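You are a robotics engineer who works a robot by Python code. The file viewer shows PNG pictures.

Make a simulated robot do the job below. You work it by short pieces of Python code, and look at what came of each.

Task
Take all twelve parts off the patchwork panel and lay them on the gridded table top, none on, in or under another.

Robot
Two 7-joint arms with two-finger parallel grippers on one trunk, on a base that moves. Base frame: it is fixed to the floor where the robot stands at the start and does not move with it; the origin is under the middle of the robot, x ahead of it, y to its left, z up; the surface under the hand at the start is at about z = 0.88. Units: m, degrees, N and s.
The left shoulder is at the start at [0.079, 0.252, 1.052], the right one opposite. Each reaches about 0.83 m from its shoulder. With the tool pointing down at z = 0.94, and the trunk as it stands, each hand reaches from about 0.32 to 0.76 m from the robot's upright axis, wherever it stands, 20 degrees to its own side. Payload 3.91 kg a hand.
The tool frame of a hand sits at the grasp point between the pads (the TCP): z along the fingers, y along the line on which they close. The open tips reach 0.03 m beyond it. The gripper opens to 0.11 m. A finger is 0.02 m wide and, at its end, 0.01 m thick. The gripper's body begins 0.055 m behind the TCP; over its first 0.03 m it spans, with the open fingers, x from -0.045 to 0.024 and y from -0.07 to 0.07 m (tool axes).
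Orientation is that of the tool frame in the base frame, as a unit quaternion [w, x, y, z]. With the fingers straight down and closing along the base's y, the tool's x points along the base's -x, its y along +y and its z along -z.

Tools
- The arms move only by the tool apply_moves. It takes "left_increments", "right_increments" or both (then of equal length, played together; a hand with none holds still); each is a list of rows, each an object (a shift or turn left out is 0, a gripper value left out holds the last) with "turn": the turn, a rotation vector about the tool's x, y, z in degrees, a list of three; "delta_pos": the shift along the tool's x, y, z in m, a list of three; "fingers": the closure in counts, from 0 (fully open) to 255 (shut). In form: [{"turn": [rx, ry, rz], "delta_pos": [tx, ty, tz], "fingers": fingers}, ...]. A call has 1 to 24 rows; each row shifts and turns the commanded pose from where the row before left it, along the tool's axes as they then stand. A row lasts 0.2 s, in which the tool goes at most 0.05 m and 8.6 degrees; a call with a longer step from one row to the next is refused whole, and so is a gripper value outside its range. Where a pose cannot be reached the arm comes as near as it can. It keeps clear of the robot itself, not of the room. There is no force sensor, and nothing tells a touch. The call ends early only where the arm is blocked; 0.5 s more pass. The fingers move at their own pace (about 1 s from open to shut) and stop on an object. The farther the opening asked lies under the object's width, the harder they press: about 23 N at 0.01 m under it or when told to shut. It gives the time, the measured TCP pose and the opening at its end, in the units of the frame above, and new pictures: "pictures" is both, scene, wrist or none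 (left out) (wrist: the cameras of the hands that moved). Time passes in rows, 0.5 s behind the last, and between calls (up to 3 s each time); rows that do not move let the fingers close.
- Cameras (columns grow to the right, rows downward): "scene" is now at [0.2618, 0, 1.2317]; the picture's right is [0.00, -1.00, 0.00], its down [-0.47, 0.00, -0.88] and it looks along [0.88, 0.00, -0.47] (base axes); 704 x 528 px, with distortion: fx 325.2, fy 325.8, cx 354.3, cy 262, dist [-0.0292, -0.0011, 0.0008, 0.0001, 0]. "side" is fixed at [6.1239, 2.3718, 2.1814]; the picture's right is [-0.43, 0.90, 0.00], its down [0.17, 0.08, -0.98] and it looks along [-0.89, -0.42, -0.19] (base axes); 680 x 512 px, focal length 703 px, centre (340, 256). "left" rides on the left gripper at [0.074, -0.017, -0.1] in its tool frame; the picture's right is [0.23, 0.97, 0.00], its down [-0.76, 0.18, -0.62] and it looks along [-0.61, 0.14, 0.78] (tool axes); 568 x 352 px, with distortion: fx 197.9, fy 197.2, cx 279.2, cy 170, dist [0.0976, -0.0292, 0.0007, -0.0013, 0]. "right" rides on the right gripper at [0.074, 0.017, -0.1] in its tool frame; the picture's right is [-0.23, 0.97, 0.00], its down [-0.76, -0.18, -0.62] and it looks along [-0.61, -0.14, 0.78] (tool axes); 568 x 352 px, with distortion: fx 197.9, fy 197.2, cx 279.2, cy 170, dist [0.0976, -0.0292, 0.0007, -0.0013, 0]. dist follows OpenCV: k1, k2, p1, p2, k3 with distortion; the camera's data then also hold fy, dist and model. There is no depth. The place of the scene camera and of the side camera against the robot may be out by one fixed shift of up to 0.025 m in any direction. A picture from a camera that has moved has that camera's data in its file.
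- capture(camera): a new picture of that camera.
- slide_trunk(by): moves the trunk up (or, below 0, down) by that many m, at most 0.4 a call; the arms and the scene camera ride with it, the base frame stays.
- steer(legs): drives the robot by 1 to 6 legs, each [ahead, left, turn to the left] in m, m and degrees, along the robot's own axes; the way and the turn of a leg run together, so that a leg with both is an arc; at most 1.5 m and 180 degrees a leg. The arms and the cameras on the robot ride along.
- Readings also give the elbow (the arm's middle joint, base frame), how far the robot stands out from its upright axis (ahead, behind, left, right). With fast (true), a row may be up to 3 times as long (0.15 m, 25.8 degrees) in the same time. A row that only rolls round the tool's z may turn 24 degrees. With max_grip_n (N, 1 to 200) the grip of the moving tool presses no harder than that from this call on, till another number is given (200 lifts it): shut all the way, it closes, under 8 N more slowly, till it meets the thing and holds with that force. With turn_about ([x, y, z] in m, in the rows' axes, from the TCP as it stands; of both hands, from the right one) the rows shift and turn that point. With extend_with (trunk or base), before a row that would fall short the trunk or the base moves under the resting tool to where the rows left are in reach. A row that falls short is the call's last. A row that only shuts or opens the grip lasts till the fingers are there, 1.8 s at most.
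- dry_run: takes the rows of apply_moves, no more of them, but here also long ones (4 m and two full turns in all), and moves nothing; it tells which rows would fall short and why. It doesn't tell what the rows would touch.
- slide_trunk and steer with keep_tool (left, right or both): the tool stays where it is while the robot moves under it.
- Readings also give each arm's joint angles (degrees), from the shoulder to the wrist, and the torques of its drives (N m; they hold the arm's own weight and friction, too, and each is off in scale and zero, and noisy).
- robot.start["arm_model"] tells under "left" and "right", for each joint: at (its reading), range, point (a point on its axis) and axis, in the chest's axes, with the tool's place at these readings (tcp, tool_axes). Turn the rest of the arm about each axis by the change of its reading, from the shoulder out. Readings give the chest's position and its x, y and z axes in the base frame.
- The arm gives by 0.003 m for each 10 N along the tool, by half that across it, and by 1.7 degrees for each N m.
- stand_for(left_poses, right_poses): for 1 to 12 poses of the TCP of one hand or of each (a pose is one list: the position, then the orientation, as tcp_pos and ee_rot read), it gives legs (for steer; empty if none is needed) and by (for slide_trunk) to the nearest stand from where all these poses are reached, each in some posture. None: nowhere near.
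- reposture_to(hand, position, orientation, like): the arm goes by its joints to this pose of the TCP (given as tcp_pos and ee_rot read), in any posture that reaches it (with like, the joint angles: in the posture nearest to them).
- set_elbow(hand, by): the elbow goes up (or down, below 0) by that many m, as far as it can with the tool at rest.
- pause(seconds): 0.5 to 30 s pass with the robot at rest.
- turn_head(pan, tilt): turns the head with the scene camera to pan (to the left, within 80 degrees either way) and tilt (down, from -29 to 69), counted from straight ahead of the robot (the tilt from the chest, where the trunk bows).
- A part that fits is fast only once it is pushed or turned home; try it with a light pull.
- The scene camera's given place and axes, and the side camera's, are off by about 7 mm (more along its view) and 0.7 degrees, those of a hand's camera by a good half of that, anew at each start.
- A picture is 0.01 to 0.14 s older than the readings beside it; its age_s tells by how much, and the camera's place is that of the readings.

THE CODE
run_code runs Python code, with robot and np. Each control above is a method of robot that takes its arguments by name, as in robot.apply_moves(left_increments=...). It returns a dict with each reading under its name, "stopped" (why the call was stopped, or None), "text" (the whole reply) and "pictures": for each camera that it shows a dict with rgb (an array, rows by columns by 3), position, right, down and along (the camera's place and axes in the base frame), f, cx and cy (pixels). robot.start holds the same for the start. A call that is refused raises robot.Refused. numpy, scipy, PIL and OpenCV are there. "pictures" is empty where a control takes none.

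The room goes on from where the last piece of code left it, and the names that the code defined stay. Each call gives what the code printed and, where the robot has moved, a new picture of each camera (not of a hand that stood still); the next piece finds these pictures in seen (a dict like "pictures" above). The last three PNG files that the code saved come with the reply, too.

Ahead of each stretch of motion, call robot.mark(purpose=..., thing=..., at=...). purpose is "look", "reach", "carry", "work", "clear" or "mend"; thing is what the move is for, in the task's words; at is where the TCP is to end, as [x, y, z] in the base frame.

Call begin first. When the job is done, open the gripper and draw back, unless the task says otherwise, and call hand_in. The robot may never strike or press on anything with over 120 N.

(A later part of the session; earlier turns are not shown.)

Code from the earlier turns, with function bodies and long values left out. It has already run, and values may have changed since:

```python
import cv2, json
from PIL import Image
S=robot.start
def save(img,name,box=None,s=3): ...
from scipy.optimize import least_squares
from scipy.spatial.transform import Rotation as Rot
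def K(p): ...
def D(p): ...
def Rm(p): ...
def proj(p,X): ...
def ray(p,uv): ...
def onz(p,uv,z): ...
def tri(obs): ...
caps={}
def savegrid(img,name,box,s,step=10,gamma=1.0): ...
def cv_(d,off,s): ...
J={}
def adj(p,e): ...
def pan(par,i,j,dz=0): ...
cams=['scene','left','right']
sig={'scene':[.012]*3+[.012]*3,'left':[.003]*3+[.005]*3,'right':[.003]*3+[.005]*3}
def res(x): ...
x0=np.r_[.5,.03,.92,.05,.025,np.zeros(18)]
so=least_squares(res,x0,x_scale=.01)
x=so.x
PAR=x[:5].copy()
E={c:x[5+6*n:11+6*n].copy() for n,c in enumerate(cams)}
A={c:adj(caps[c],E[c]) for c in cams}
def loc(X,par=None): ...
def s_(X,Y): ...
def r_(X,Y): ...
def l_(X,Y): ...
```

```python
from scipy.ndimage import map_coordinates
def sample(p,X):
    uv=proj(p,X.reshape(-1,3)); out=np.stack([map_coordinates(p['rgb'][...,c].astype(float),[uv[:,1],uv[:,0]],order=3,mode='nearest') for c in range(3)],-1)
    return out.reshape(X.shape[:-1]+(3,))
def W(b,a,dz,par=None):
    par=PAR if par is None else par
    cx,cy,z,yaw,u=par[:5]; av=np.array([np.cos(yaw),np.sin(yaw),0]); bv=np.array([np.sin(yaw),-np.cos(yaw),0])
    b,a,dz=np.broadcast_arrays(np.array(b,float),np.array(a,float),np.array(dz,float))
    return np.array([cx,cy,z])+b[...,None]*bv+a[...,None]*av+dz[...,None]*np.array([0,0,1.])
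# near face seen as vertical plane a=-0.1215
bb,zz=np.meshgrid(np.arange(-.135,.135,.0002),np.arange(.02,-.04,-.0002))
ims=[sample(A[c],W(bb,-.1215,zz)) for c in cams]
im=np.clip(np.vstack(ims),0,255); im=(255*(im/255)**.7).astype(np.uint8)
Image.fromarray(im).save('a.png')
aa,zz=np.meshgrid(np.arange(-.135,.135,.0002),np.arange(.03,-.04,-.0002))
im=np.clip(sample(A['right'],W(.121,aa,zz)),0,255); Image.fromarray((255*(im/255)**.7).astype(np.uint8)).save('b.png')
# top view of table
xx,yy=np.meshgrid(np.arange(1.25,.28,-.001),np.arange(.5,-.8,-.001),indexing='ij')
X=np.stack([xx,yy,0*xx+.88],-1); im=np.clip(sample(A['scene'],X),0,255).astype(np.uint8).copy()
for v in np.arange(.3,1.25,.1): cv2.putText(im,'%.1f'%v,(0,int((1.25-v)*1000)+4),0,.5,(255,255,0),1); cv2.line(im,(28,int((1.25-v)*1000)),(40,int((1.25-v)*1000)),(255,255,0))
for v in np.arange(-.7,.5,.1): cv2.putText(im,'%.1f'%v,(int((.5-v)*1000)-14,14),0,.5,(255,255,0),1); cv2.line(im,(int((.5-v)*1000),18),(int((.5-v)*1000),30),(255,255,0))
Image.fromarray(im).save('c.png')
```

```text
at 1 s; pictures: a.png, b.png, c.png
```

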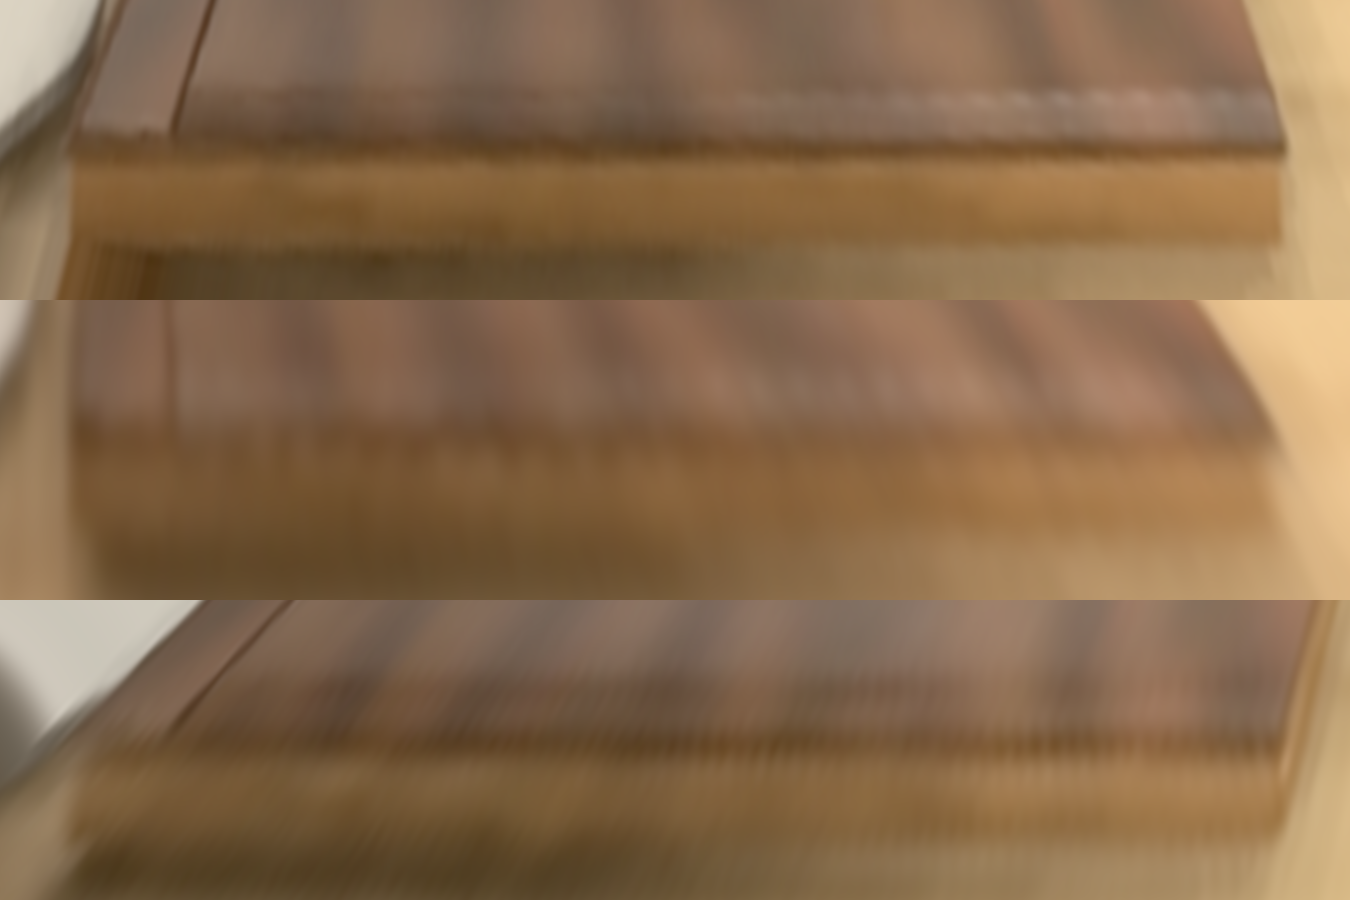

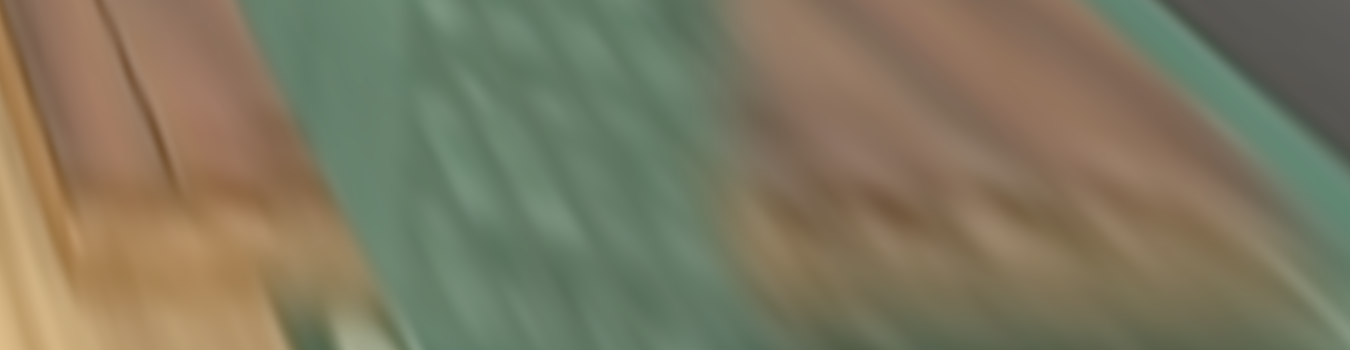

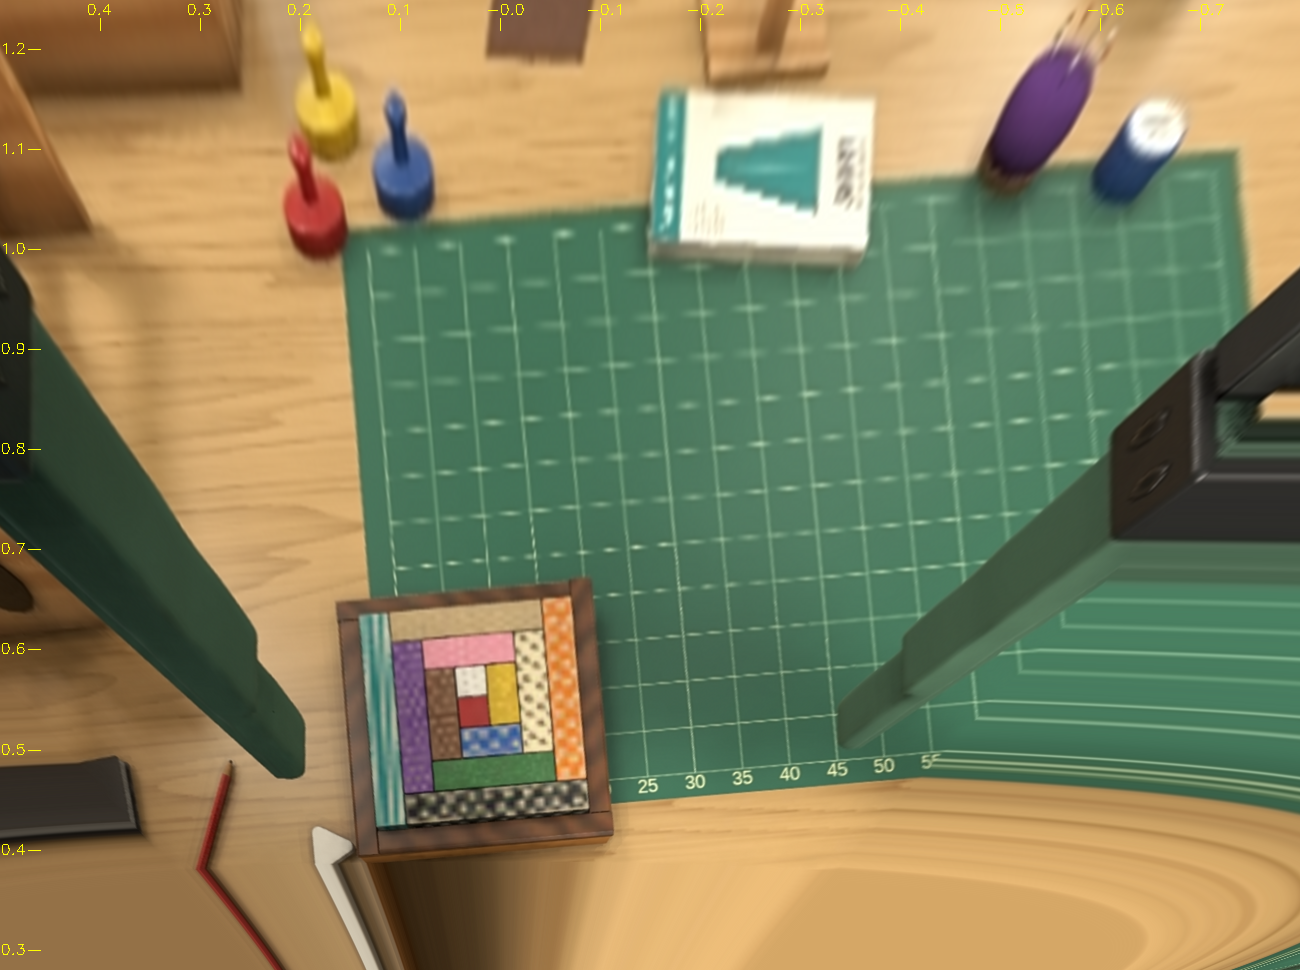

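```python
print(np.round(onz(A['left'],[(160,5),(300,34),(420,57),(560,82)],.88),3))
print(np.round(onz(A['right'],[(5,138),(150,88),(250,50),(350,9)],.88),3))
savegrid(caps['scene']['rgb'],'a.png',(40,230,230,450),5,gamma=.6)
savegrid(caps['scene']['rgb'],'b.png',(570,240,704,430),6,gamma=.7)
sd=robot.capture(camera='side')['pictures']['side']
savegrid(sd['rgb'],'c.png',(260,190,450,410),6,step=20,gamma=.8)
R0=Rot.from_matrix(np.diag([-1.,1,-1]))
def ori(yaw,tx=0,ty=0):
    # yaw about base z (deg), then tilt about tool x / y
    return Rot.from_euler('z',yaw,degrees=True)*R0*Rot.from_rotvec([tx,ty,0],degrees=True)
def q4(R): q=R.as_quat(); return [float(q[3]),*map(float,q[:3])]
def fq(q): return Rot.from_quat([q[1],q[2],q[3],q[0]])
YAW=np.degrees(PAR[3])
def pose(p,R): return [*map(float,p),*q4(R)]
near=W(-.085,-.109,.025); far=W(-.085,.109,.025); print(near,far)
print(robot.stand_for(left_poses=[pose(far,ori(YAW))],right_poses=[pose(near,ori(YAW))])['text'])
print(robot.stand_for(left_poses=[pose(near,ori(YAW))],right_poses=[pose(far,ori(YAW))])['text'])
```

```text
[[ 0.309 -0.045  0.88 ]
 [ 0.293  0.15   0.88 ]
 [ 0.281  0.343  0.88 ]
 [ 0.264  0.592  0.88 ]]
[[ 0.376 -0.724  0.88 ]
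 [ 0.352 -0.42   0.88 ]
 [ 0.337 -0.248  0.88 ]
 [ 0.326 -0.109  0.88 ]]
[0.40346101 0.09993553 0.93087603] [0.62067654 0.11841297 0.93087603]
legs: [[0.075, 0.0, 0.0]]
by: 0.1
legs: [[0.075, 0.075, 0.0], [0.0, 0.0, 15.0]]
by: 0.0
at 1 s; pictures: scene, side, a.png, b.png, c.png
```

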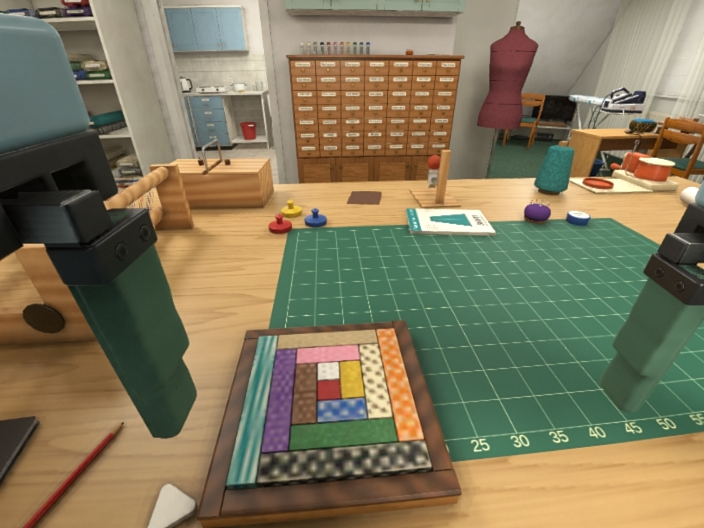

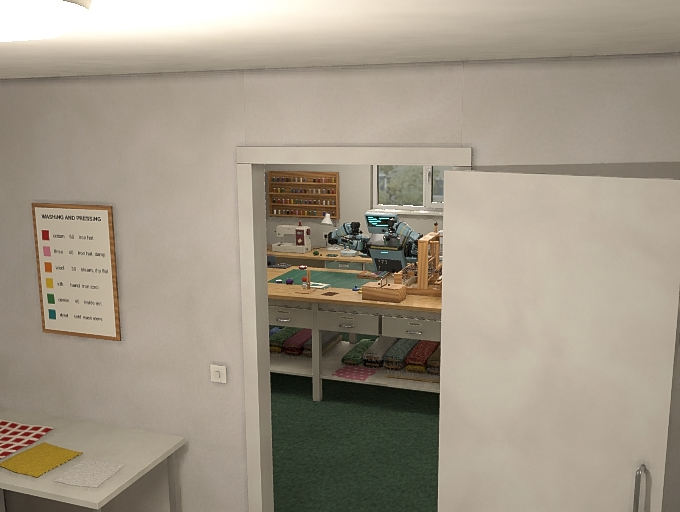

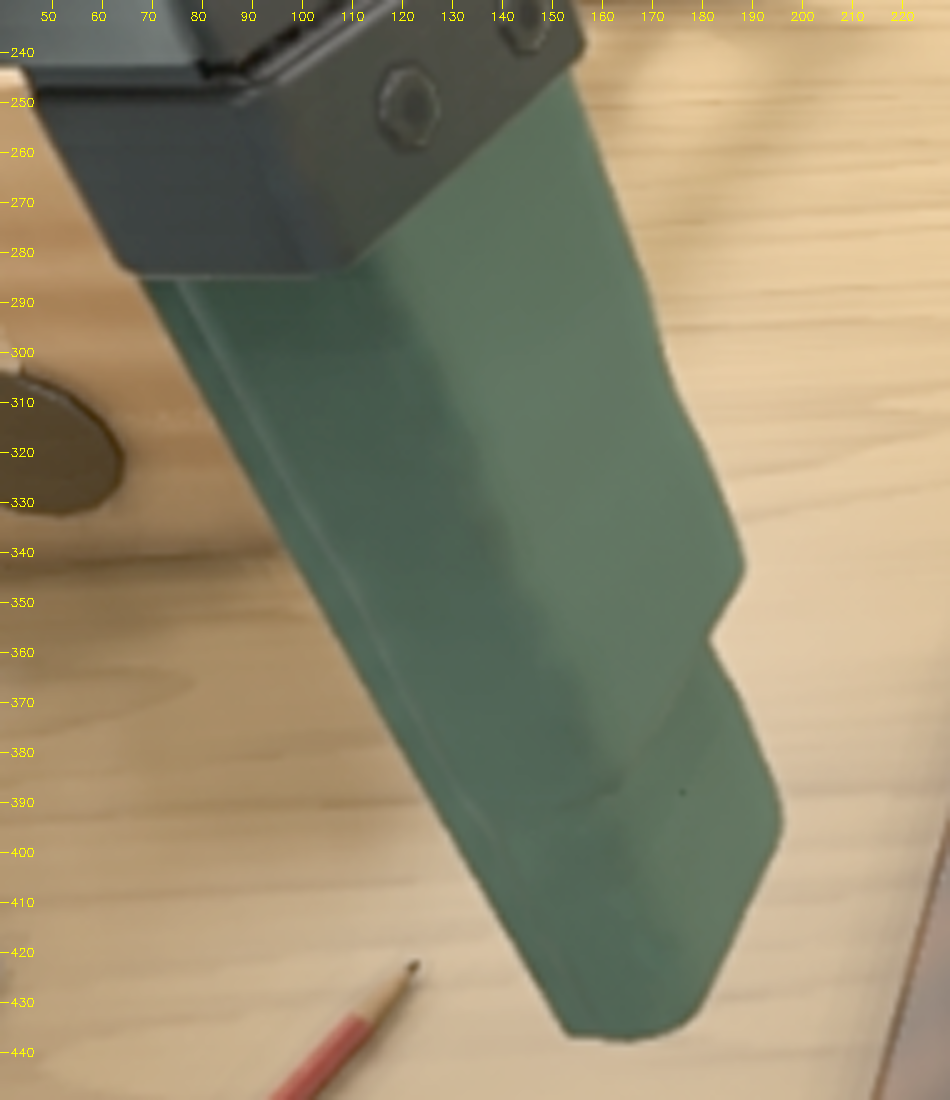

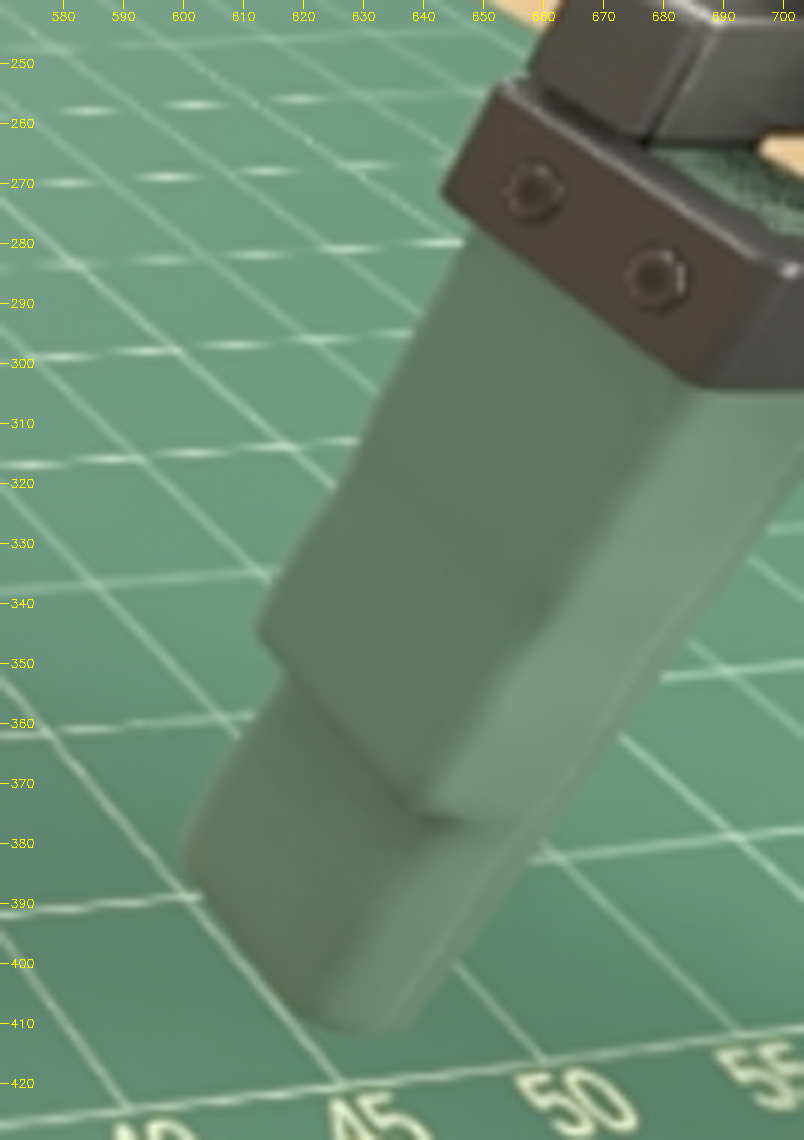

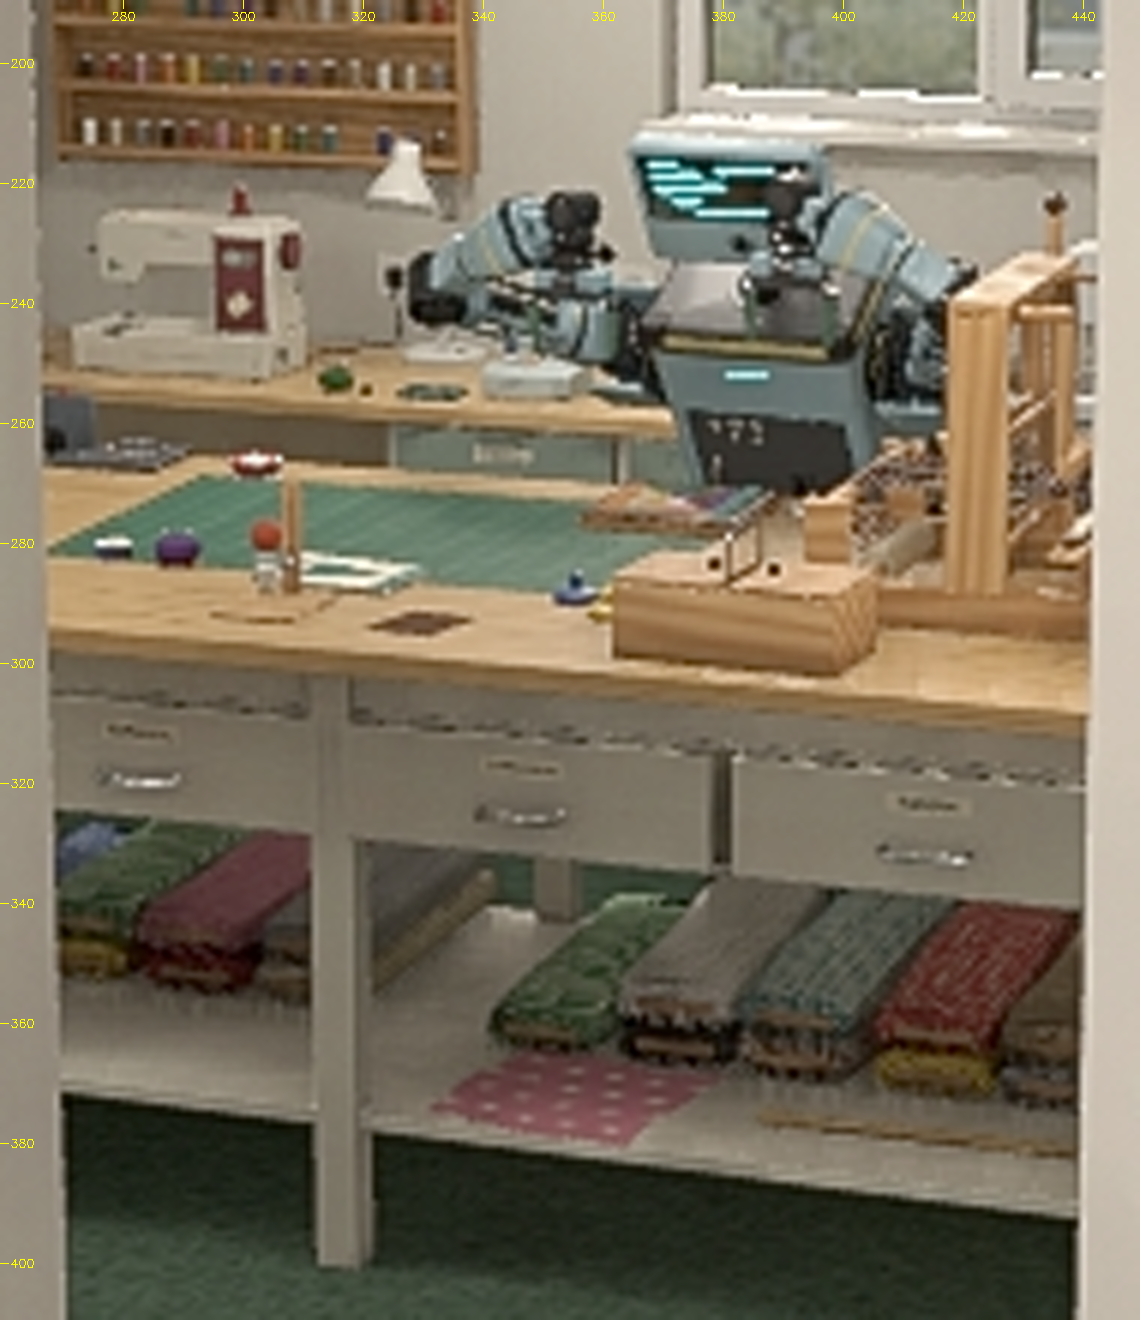

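```python
from scipy.spatial.transform import Slerp
cur={h:(np.array(S[h+'_tcp_pos']),fq(S[h+'_ee_rot'])) for h in('left','right')}
def row(p0,R0_,p1,R1_,f=None):
    d={'delta_pos':[float(v) for v in R0_.inv().apply(np.array(p1)-p0)],'turn':[float(v) for v in (R0_.inv()*R1_).as_rotvec(degrees=True)]}
    if f is not None: d['fingers']=int(f)
    return d
def rows_to(h,ps):
    p,R=cur[h]; out=[]
    for p1,R1 in ps: out.append(row(p,R,p1,R1)); p,R=np.array(p1),R1
    return out
def dry(**kw):
    try:
        r=robot.dry_run(**{h+'_increments':rows_to(h,ps) for h,ps in kw.items()}); return r['text']
    except robot.Refused as e: return 'REF '+str(e)
up=np.array([0,0,.08])
for yl,yr in[(0,0),(0,90),(-90,90),(0,-90)]:
    print('L far',yl,'R near',yr,dry(left=[(far+up,ori(YAW+yl)),(far+up,ori(YAW+yl)),(far,ori(YAW+yl))],right=[(np.array([.42,-.1,1.0]),ori(YAW+yr/2)),(near+up,ori(YAW+yr)),(near,ori(YAW+yr))]))
for yl,yr in[(0,0),(0,90),(-90,90)]:
    print('L near',yl,'R far',yr,dry(left=[(near+up,ori(YAW+yl)),(near+up,ori(YAW+yl)),(near,ori(YAW+yl))],right=[(np.array([.6,-.1,1.0]),ori(YAW+yr/2)),(far+up,ori(YAW+yr)),(far,ori(YAW+yr))]))
```

```text
L far 0 R near 0 every row is in reach
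L far 0 R near 90 right hand would fall short: row 2, 3 (row 2: joint 6, 7 at its end (1 is at the shoulder); short by 0.025 m and 6.0 degrees; another posture of the arm reaches the last pose; with extend_with the robot looks for a place from which the rows are in reach)
L far -90 R near 90 left hand would fall short: row 1, 2, 3 (row 1: joint 6, 7 at its end (1 is at the shoulder); short by 0.1 m and 28.0 degrees; another posture of the arm reaches the last pose; with extend_with the robot looks for a place from which the rows are in reach)
right hand would fall short: row 2, 3 (row 2: joint 6, 7 at its end (1 is at the shoulder); short by 0.023 m and 5.0 degrees; another posture of the arm reaches the last pose; with extend_with the robot looks for a place from which the rows are in reach)
L far 0 R near -90 every row is in reach
L near 0 R far 0 right hand would fall short: row 2, 3 (row 2: the arm would meet the robot's body; short by 0.078 m and 0.0 degrees; no clear posture reaches the last pose from here; it does with the base 0.1 m ahead and 0.0 to the left; it does with the tool turned by [23.0, -19.0, 0.0] degrees about the base axes; with extend_with the robot looks for a place from which the rows are in reach)
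L near 0 R far 90 right hand would fall short: row 1, 2, 3 (row 1: joint 7 at its end (1 is at the shoulder); short by 0.01 m and 2.0 degrees; no clear posture reaches the last pose from here; it does with the base 0.1 m ahead and 0.0 to the left; it does with the tool turned by [3.0, -30.0, 0.0] degrees about the base axes; with extend_with the robot looks for a place from which the rows are in reach)
L near -90 R far 90 left hand would fall short: row 3 (row 3: joint 6, 7 at its end (1 is at the shoulder); short by 0.01 m and 0.0 degrees; another posture of the arm reaches the last pose; with extend_with the robot looks for a place from which the rows are in reach)
right hand would fall short: row 1, 2, 3 (row 1: joint 7 at its end (1 is at the shoulder); short by 0.012 m and 2.0 degrees; no clear posture reaches the last pose from here; it does with the base 0.1 m ahead and 0.0 to the left; it does with the tool turned by [3.0, -30.0, 0.0] degrees about the base axes; with extend_with the robot looks for a place from which the rows are in reach)
at 1 s; pictures: scene, side
```

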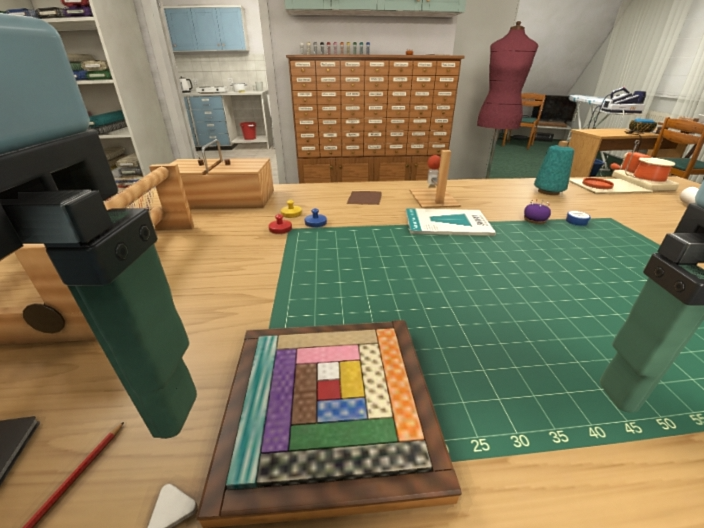

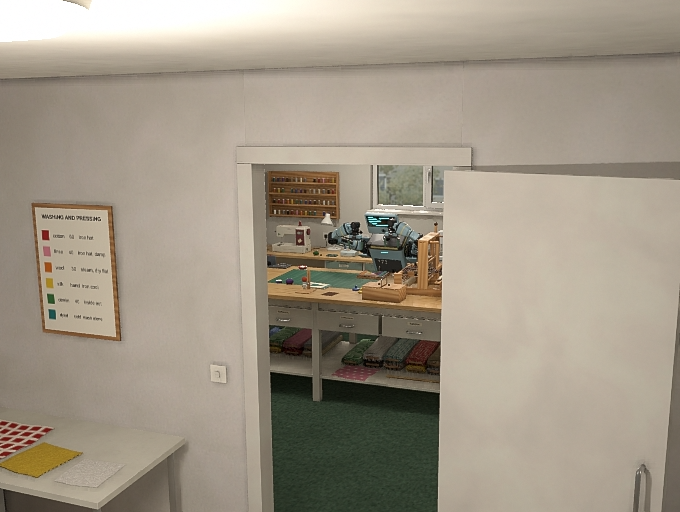

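```python
ZT=PAR[2]
def P(b,a,z):
    p=W(b/1000,a/1000,0); p[2]=z; return p
def pair(cb,ca,z,th,yl,yr,half=109):
    d=np.array([-np.sin(np.radians(th)),np.cos(np.radians(th))])
    return (P(cb+half*d[0],ca+half*d[1],z),ori(YAW+yl+th)),(P(cb-half*d[0],ca-half*d[1],z),ori(YAW+yr+th))
import io,contextlib
for yl,yr in[(0,0),(0,-90),(90,-90),(90,0)]:
    L=[(P(-85,60,1.05),ori(YAW+yl/2))];R=[(np.array([.42,-.1,1.0]),ori(YAW+yr/2))]
    for cb,ca,z,th in[(-85,0,1.0,0),(-85,0,.93,0),(-85,0,.96,0),(-60,30,.96,22),(-30,70,.96,45),(0,115,.96,68),(22,155,.96,90),(22,155,.912,90),(22,155,.98,90)]:
        l,r_2=pair(cb,ca,z,th,yl,yr); L.append(l);R.append(r_2)
    print(yl,yr,dry(left=L,right=R))
for nm,(b,a,y) in dict(black=(-85,-85,-90),orange=(85,-85,0),tan=(85,85,-90),purple=(-57,-85,0),pink=(0,57,0),brown=(-28,0,-90),blue=(14,-28,0),yellow=(28,14,-90),white=(0,28,0),p1=(170,-50,0),p2=(400,100,0),p3=(400,100,-90),p4=(170,150,0),p5=(500,-40,-90),p6=(300,170,0),tanl=(-85,85,-90)).items():
    print(nm,dry(left=[(np.array([.45,.3,1.05]),ori(0))]*3,right=[(np.array([.45,-.15,1.0]),ori(YAW+y/2)),(P(b,a,.98),ori(YAW+y)),(P(b,a,.92),ori(YAW+y))]))
```

```text
0 0 right hand would fall short: row 7, 8, 9, 10 (row 7: joint 7 at its end (1 is at the shoulder); short by 0.057 m and 14.0 degrees; another posture of the arm reaches the last pose; with extend_with the robot looks for a place from which the rows are in reach)
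0 -90 every row is in reach
90 -90 every row is in reach
90 0 right hand would fall short: row 7, 8, 9, 10 (row 7: joint 7 at its end (1 is at the shoulder); short by 0.059 m and 14.0 degrees; another posture of the arm reaches the last pose; with extend_with the robot looks for a place from which the rows are in reach)
black every row is in reach
orange every row is in reach
tan every row is in reach
purple every row is in reach
pink every row is in reach
brown every row is in reach
blue every row is in reach
yellow every row is in reach
white every row is in reach
p1 every row is in reach
p2 every row is in reach
p3 every row is in reach
p4 every row is in reach
p5 every row is in reach
p6 right hand would fall short: row 2, 3 (row 2: joint 7 at its end (1 is at the shoulder); short by 0.008 m and 0.0 degrees; another posture of the arm reaches the last pose; with extend_with the robot looks for a place from which the rows are in reach)
tanl right hand would fall short: row 2, 3 (row 2: the arm would meet the robot's body; short by 0.043 m and 6.0 degrees; no clear posture reaches the last pose from here; it does with the base 0.1 m ahead and 0.0 to the left; it does with the tool turned by [11.0, -10.0, 0.0] degrees about the base axes; with extend_with the robot looks for a place from which the rows are in reach)
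at 1 s; pictures: scene, side
```

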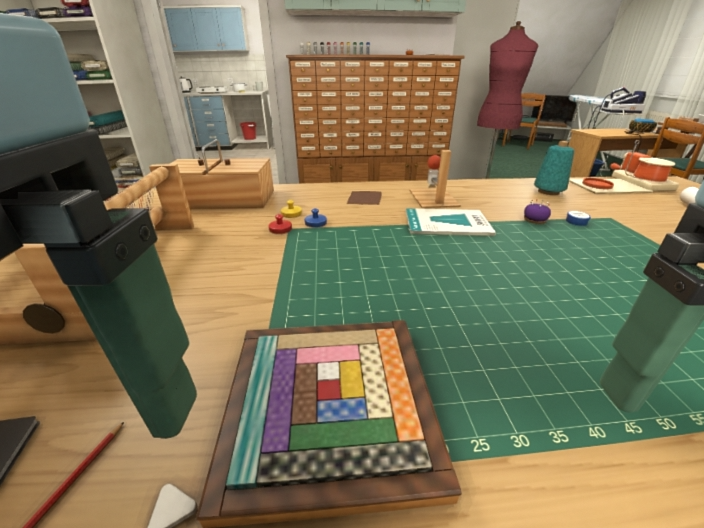

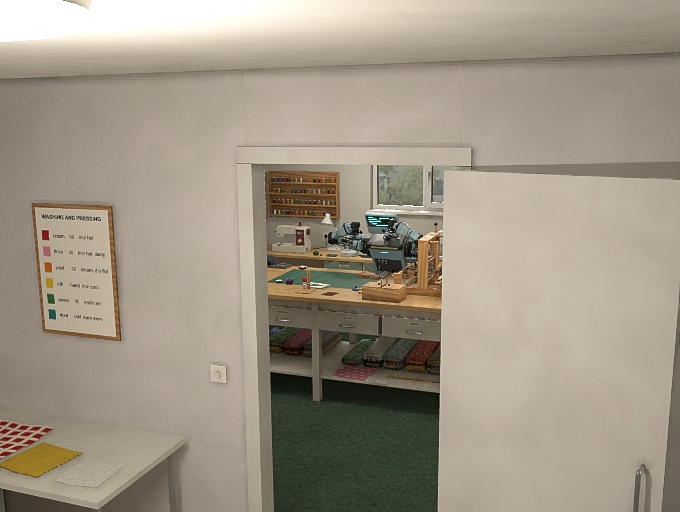

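```python
from scipy.interpolate import CubicSpline, PchipInterpolator
cmd={h:(np.array(S[h+'_tcp_pos']),fq(S[h+'_ee_rot'])) for h in('left','right')}
cur=cmd
LOG=[]
def ease(n,ramp=2.0):
    v=np.array([min(1,(i+.7)/(ramp+.7),(n-i-.3)/(ramp+.7)) for i in range(n)]); return np.cumsum(v)/v.sum()
def curve(start,wps,rad=.025):
    # dense polyline through waypoints with rounded corners; returns pos(N,3), Rot
    pts=[np.array(start[0],float)]+[np.array(w[0],float) for w in wps]; Rs=[start[1]]+[w[1] for w in wps]
    n=len(pts); out=[];par=[]
    def add(p,t): out.append(p);par.append(t)
    add(pts[0],0.)
    for i in range(1,n-1):
        l0=np.linalg.norm(pts[i]-pts[i-1]);l1=np.linalg.norm(pts[i+1]-pts[i])
        f0=min(.5,rad/max(l0,1e-6));f1=min(.5,rad/max(l1,1e-6))
        a=pts[i]+(pts[i-1]-pts[i])*f0;b=pts[i]+(pts[i+1]-pts[i])*f1
        for s in np.linspace(0,1,15): add((1-s)**2*a+2*s*(1-s)*pts[i]+s*s*b,(1-s)**2*(i-f0)+2*s*(1-s)*i+s*s*(i+f1))
    add(pts[-1],n-1.)
    out=np.array(out);par=np.array(par); t=np.linspace(0,n-1,600)
    pos=np.stack([np.interp(t,par,out[:,k]) for k in range(3)],1)
    return pos,Slerp(np.arange(n),Rot.concatenate(Rs))(t)
def plan(start,wps,n=None,v=.042,w=7.8,rad=.025,ramp=1.5):
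    pos,Rs=curve(start,wps,rad)
    ds=np.maximum(np.linalg.norm(np.diff(pos,axis=0),axis=1)/v,np.degrees((Rs[:-1].inv()*Rs[1:]).magnitude())/w)+1e-9
    s=np.r_[0,np.cumsum(ds)]
    if n is None:
        n=1
        while np.diff(np.r_[0,ease(n,ramp)]).max()*s[-1]>1: n+=1
    idx=np.interp(ease(n,ramp)*s[-1],s,np.arange(len(s))); sl=Slerp(np.arange(len(s)),Rs)
    return [(np.array([np.interp(i,np.arange(len(s)),pos[:,k]) for k in range(3)]),sl(min(i,len(s)-1))) for i in idx]
def report(r):
    for h in('left','right'):
        p=np.array(r[h+'_tcp_pos']);R=fq(r[h+'_ee_rot']); e=p-cmd[h][0]
        av=np.array([np.cos(PAR[3]),np.sin(PAR[3]),0]); bv=np.array([av[1],-av[0],0])
        print(h,'b,a=',loc(p)[:2],'z=%.4f'%p[2],'err(b,a,z)mm',np.round([e@bv*1e3,e@av*1e3,e[2]*1e3],1),'rot',np.round((R*cmd[h][1].inv()).as_rotvec(degrees=True),2),'w',r[h+'_width'],'\n   q',r[h+'_joint angles'],'tau',r[h+'_joint torques'])
    print('stopped',r['stopped'],'t',r['clock'],'chest',r['chest position'],'base',r['robot x, y, heading'])
    known=('clock','left_','right_','trunk travel','robot x','stands out','chest ','head pan')
    ex=[l for l in r['text'].split('\n') if not l.startswith(known)]
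    if ex: print('TEXT:',ex)
def mkrows(h,ps,fs=None):
    p,R=cmd[h]; out=[]
    for i,(p1,R1) in enumerate(ps):
        out.append(row(p,R,p1,R1,None if not fs else fs.get(i))); p,R=np.array(p1),R1
    return out
def play(left=None,right=None,fl=None,fr=None,check=True,quiet=False,**kw):
    T={h:list(v) for h,v in(('left',left),('right',right)) if v is not None}; F={'left':fl,'right':fr}
    n=max(len(v) for v in T.values())
    for h in T: T[h]+= [T[h][-1] if T[h] else cmd[h]]*(n-len(T[h]))
    assert n<=24,n
    args={h+'_increments':mkrows(h,T[h],F[h]) for h in T}
    if check:
        t=robot.dry_run(**args)['text']
        if 'every row is in reach' not in t: raise RuntimeError(t)
    r=robot.apply_moves(**args,**kw)
    for h in T: cmd[h]=(np.array(T[h][-1][0]),T[h][-1][1])
    LOG.append((r,dict(cmd)))
    if not quiet or r['stopped']: report(r)
    return r
def grab(c,n=8):
    ims=[]
    for i in range(n):
        q=robot.capture(camera=c)['pictures'][c]; ims.append(q['rgb'].astype(float))
    q=dict(q); q['rgb']=np.mean(ims,0).round().astype(np.uint8); return q
RL=ori(YAW); RR=ori(YAW-90)
tl=P(-85,117,.985); tr=P(-85,-117,.985)
L=plan(cmd['left'],[(P(-85,90,1.07),RL),(tl,RL)],n=15,rad=.08)
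R=plan(cmd['right'],[(P(-20,-117,1.02),ori(YAW-70)),(tr,RR)],n=15,rad=.08)
for h,ps in(('left',L),('right',R)):
    rs=mkrows(h,ps); print(h,max(np.linalg.norm(r_['delta_pos']) for r_ in rs),max(np.linalg.norm(r_['turn']) for r_ in rs))
robot.mark(purpose="reach",thing="teal strip on the patchwork panel",at=[float(v) for v in P(-85,-109,.93)])
r=play(L,R,fl={2:255},fr={2:255})
V1={c:grab(c) for c in cams}
save(V1['left']['rgb'],'a.png',None,2.4);save(V1['right']['rgb'],'b.png',None,2.4)
```

```text
left 0.02668840739382066 0.6971165719508139
right 0.03472313118013544 6.528854204771426
left b,a= [-86.2 116.5] z=0.9871 err(b,a,z)mm [-1.2 -0.5  2.1] rot [0.1  0.23 0.07] w 0.0 
   q [135.9, 16.3, -90.8, 61.9, -80.2, 98.7, -128.8] tau [19.59, 1.32, 5.89, 0.4, 0.11, 0.06, 0.24]
right b,a= [ -84.1 -115.8] z=0.9857 err(b,a,z)mm [0.9 1.2 0.7] rot [ 0.    0.   -0.24] w 0.0 
   q [150.2, -2.5, -96.2, 91.6, -62.7, 82.5, -3.8] tau [14.64, 4.02, 11.02, -5.21, 0.18, -0.13, 0.06]
stopped None t 4.5 chest [0.0616, -0.0005, 1.0625] base [0.0038, -0.0006, -0.2]
TEXT: ["left joints allow a turn about the tool's z of: [40.0, -310.0]", "right joints allow a turn about the tool's z of: [190.0, -170.0]"]
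at 4 s; pictures: scene, right, left, side, a.png, b.png
```

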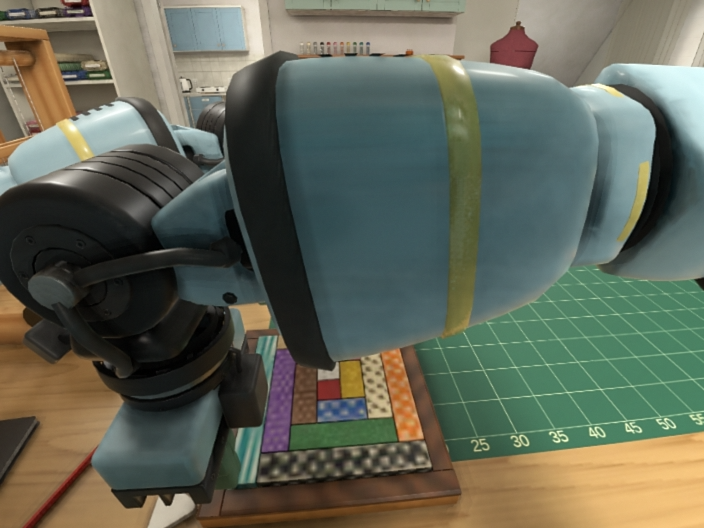

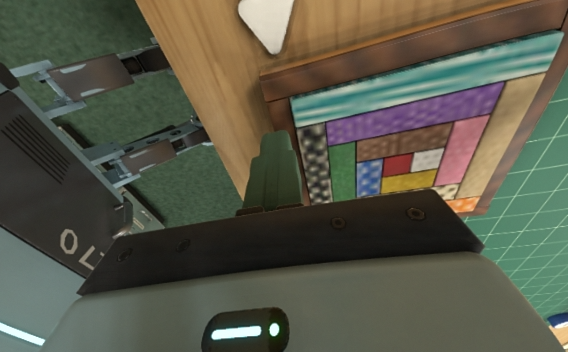

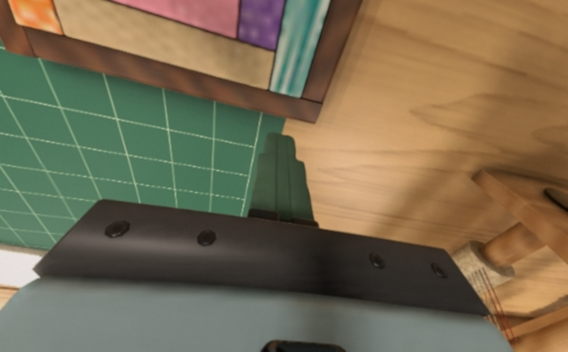

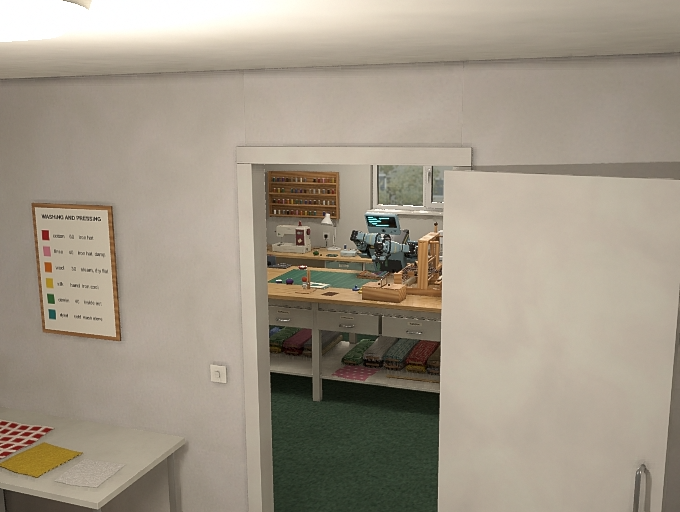

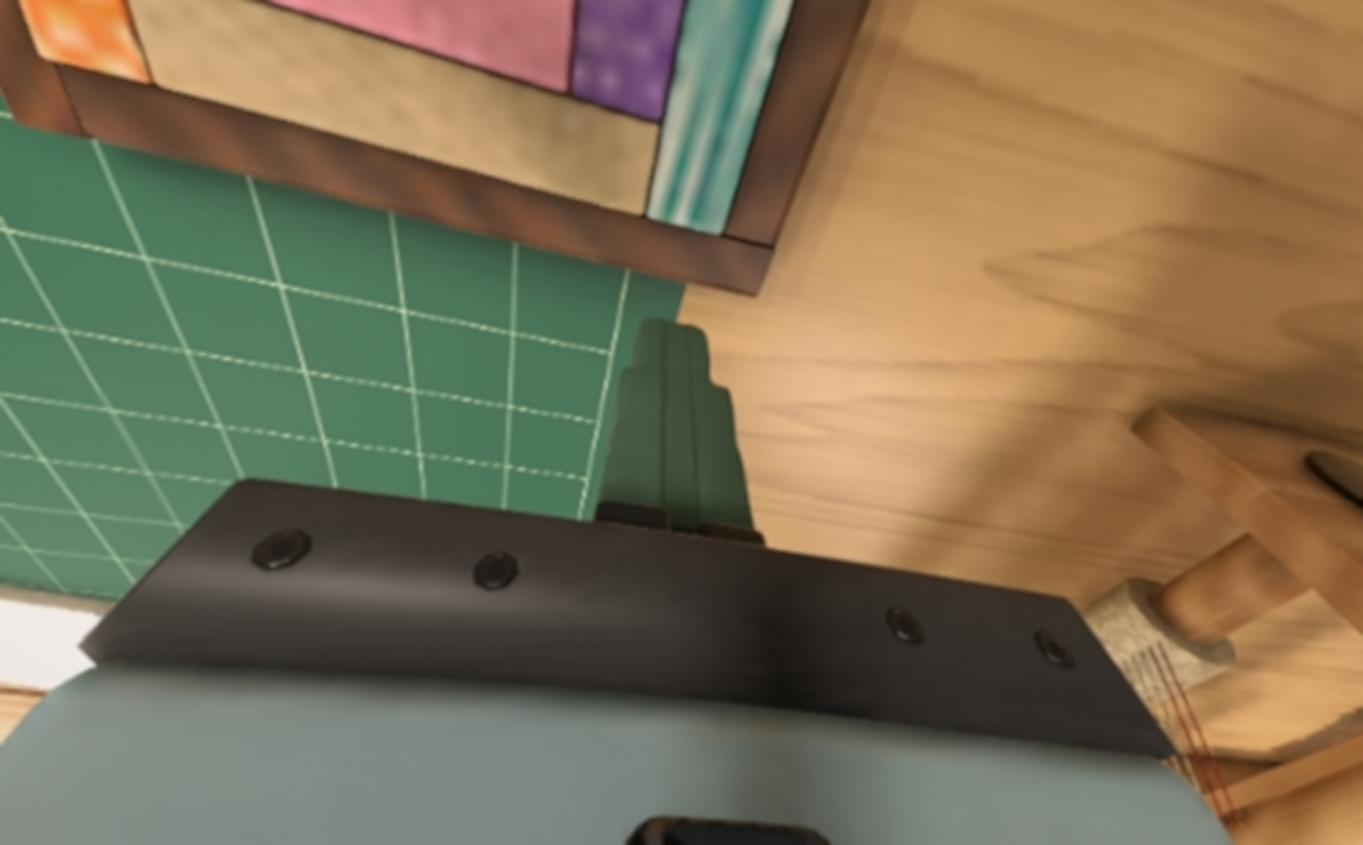

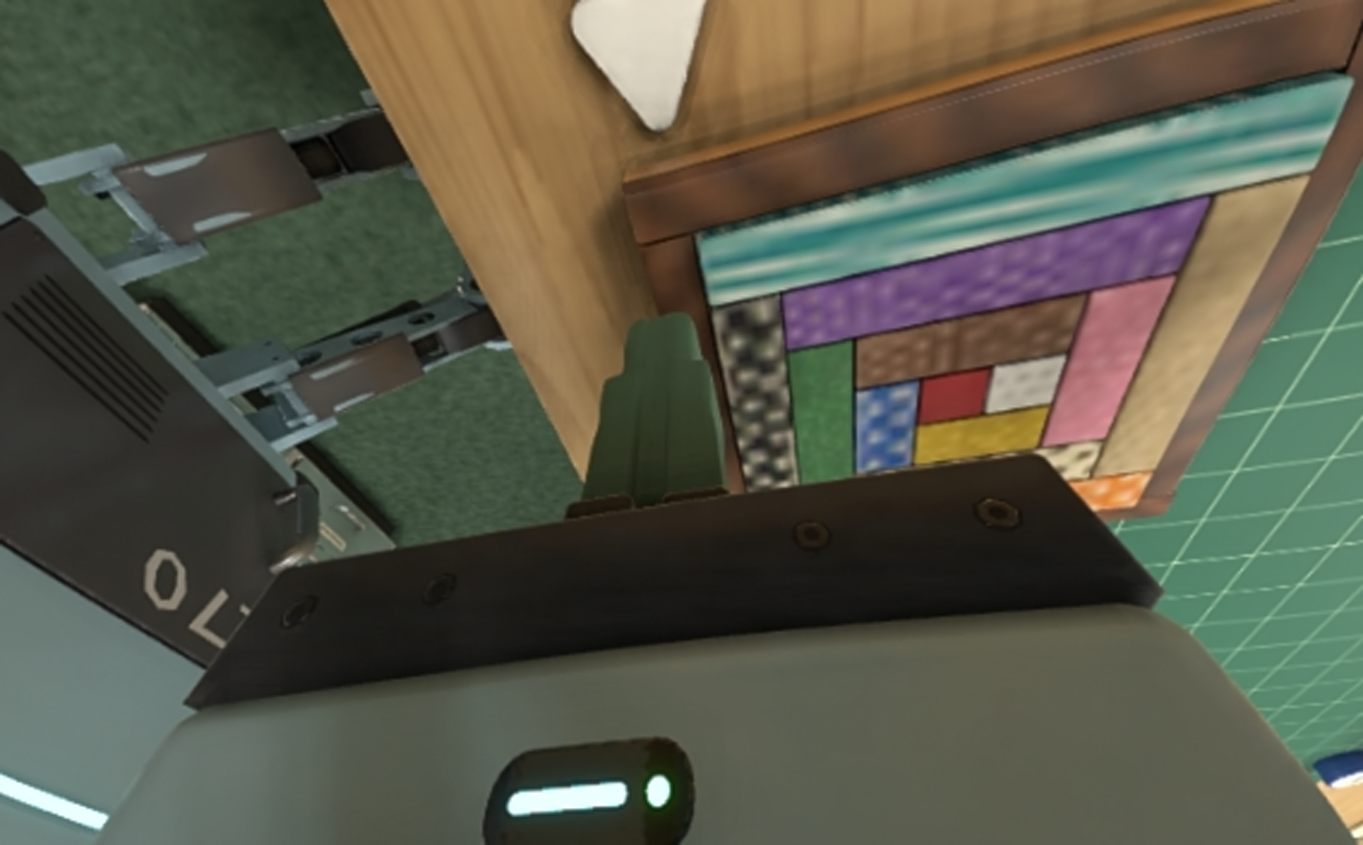

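```python
savegrid(V1['right']['rgb'],'a.png',(250,0,568,225),4.5,gamma=.8)
savegrid(V1['left']['rgb'],'b.png',(0,0,370,170),4,gamma=.8)
savegrid(V1['right']['rgb'],'c.png',(245,55,345,165),12,gamma=.7)
```

```text
at 4 s; pictures: a.png, b.png, c.png
```

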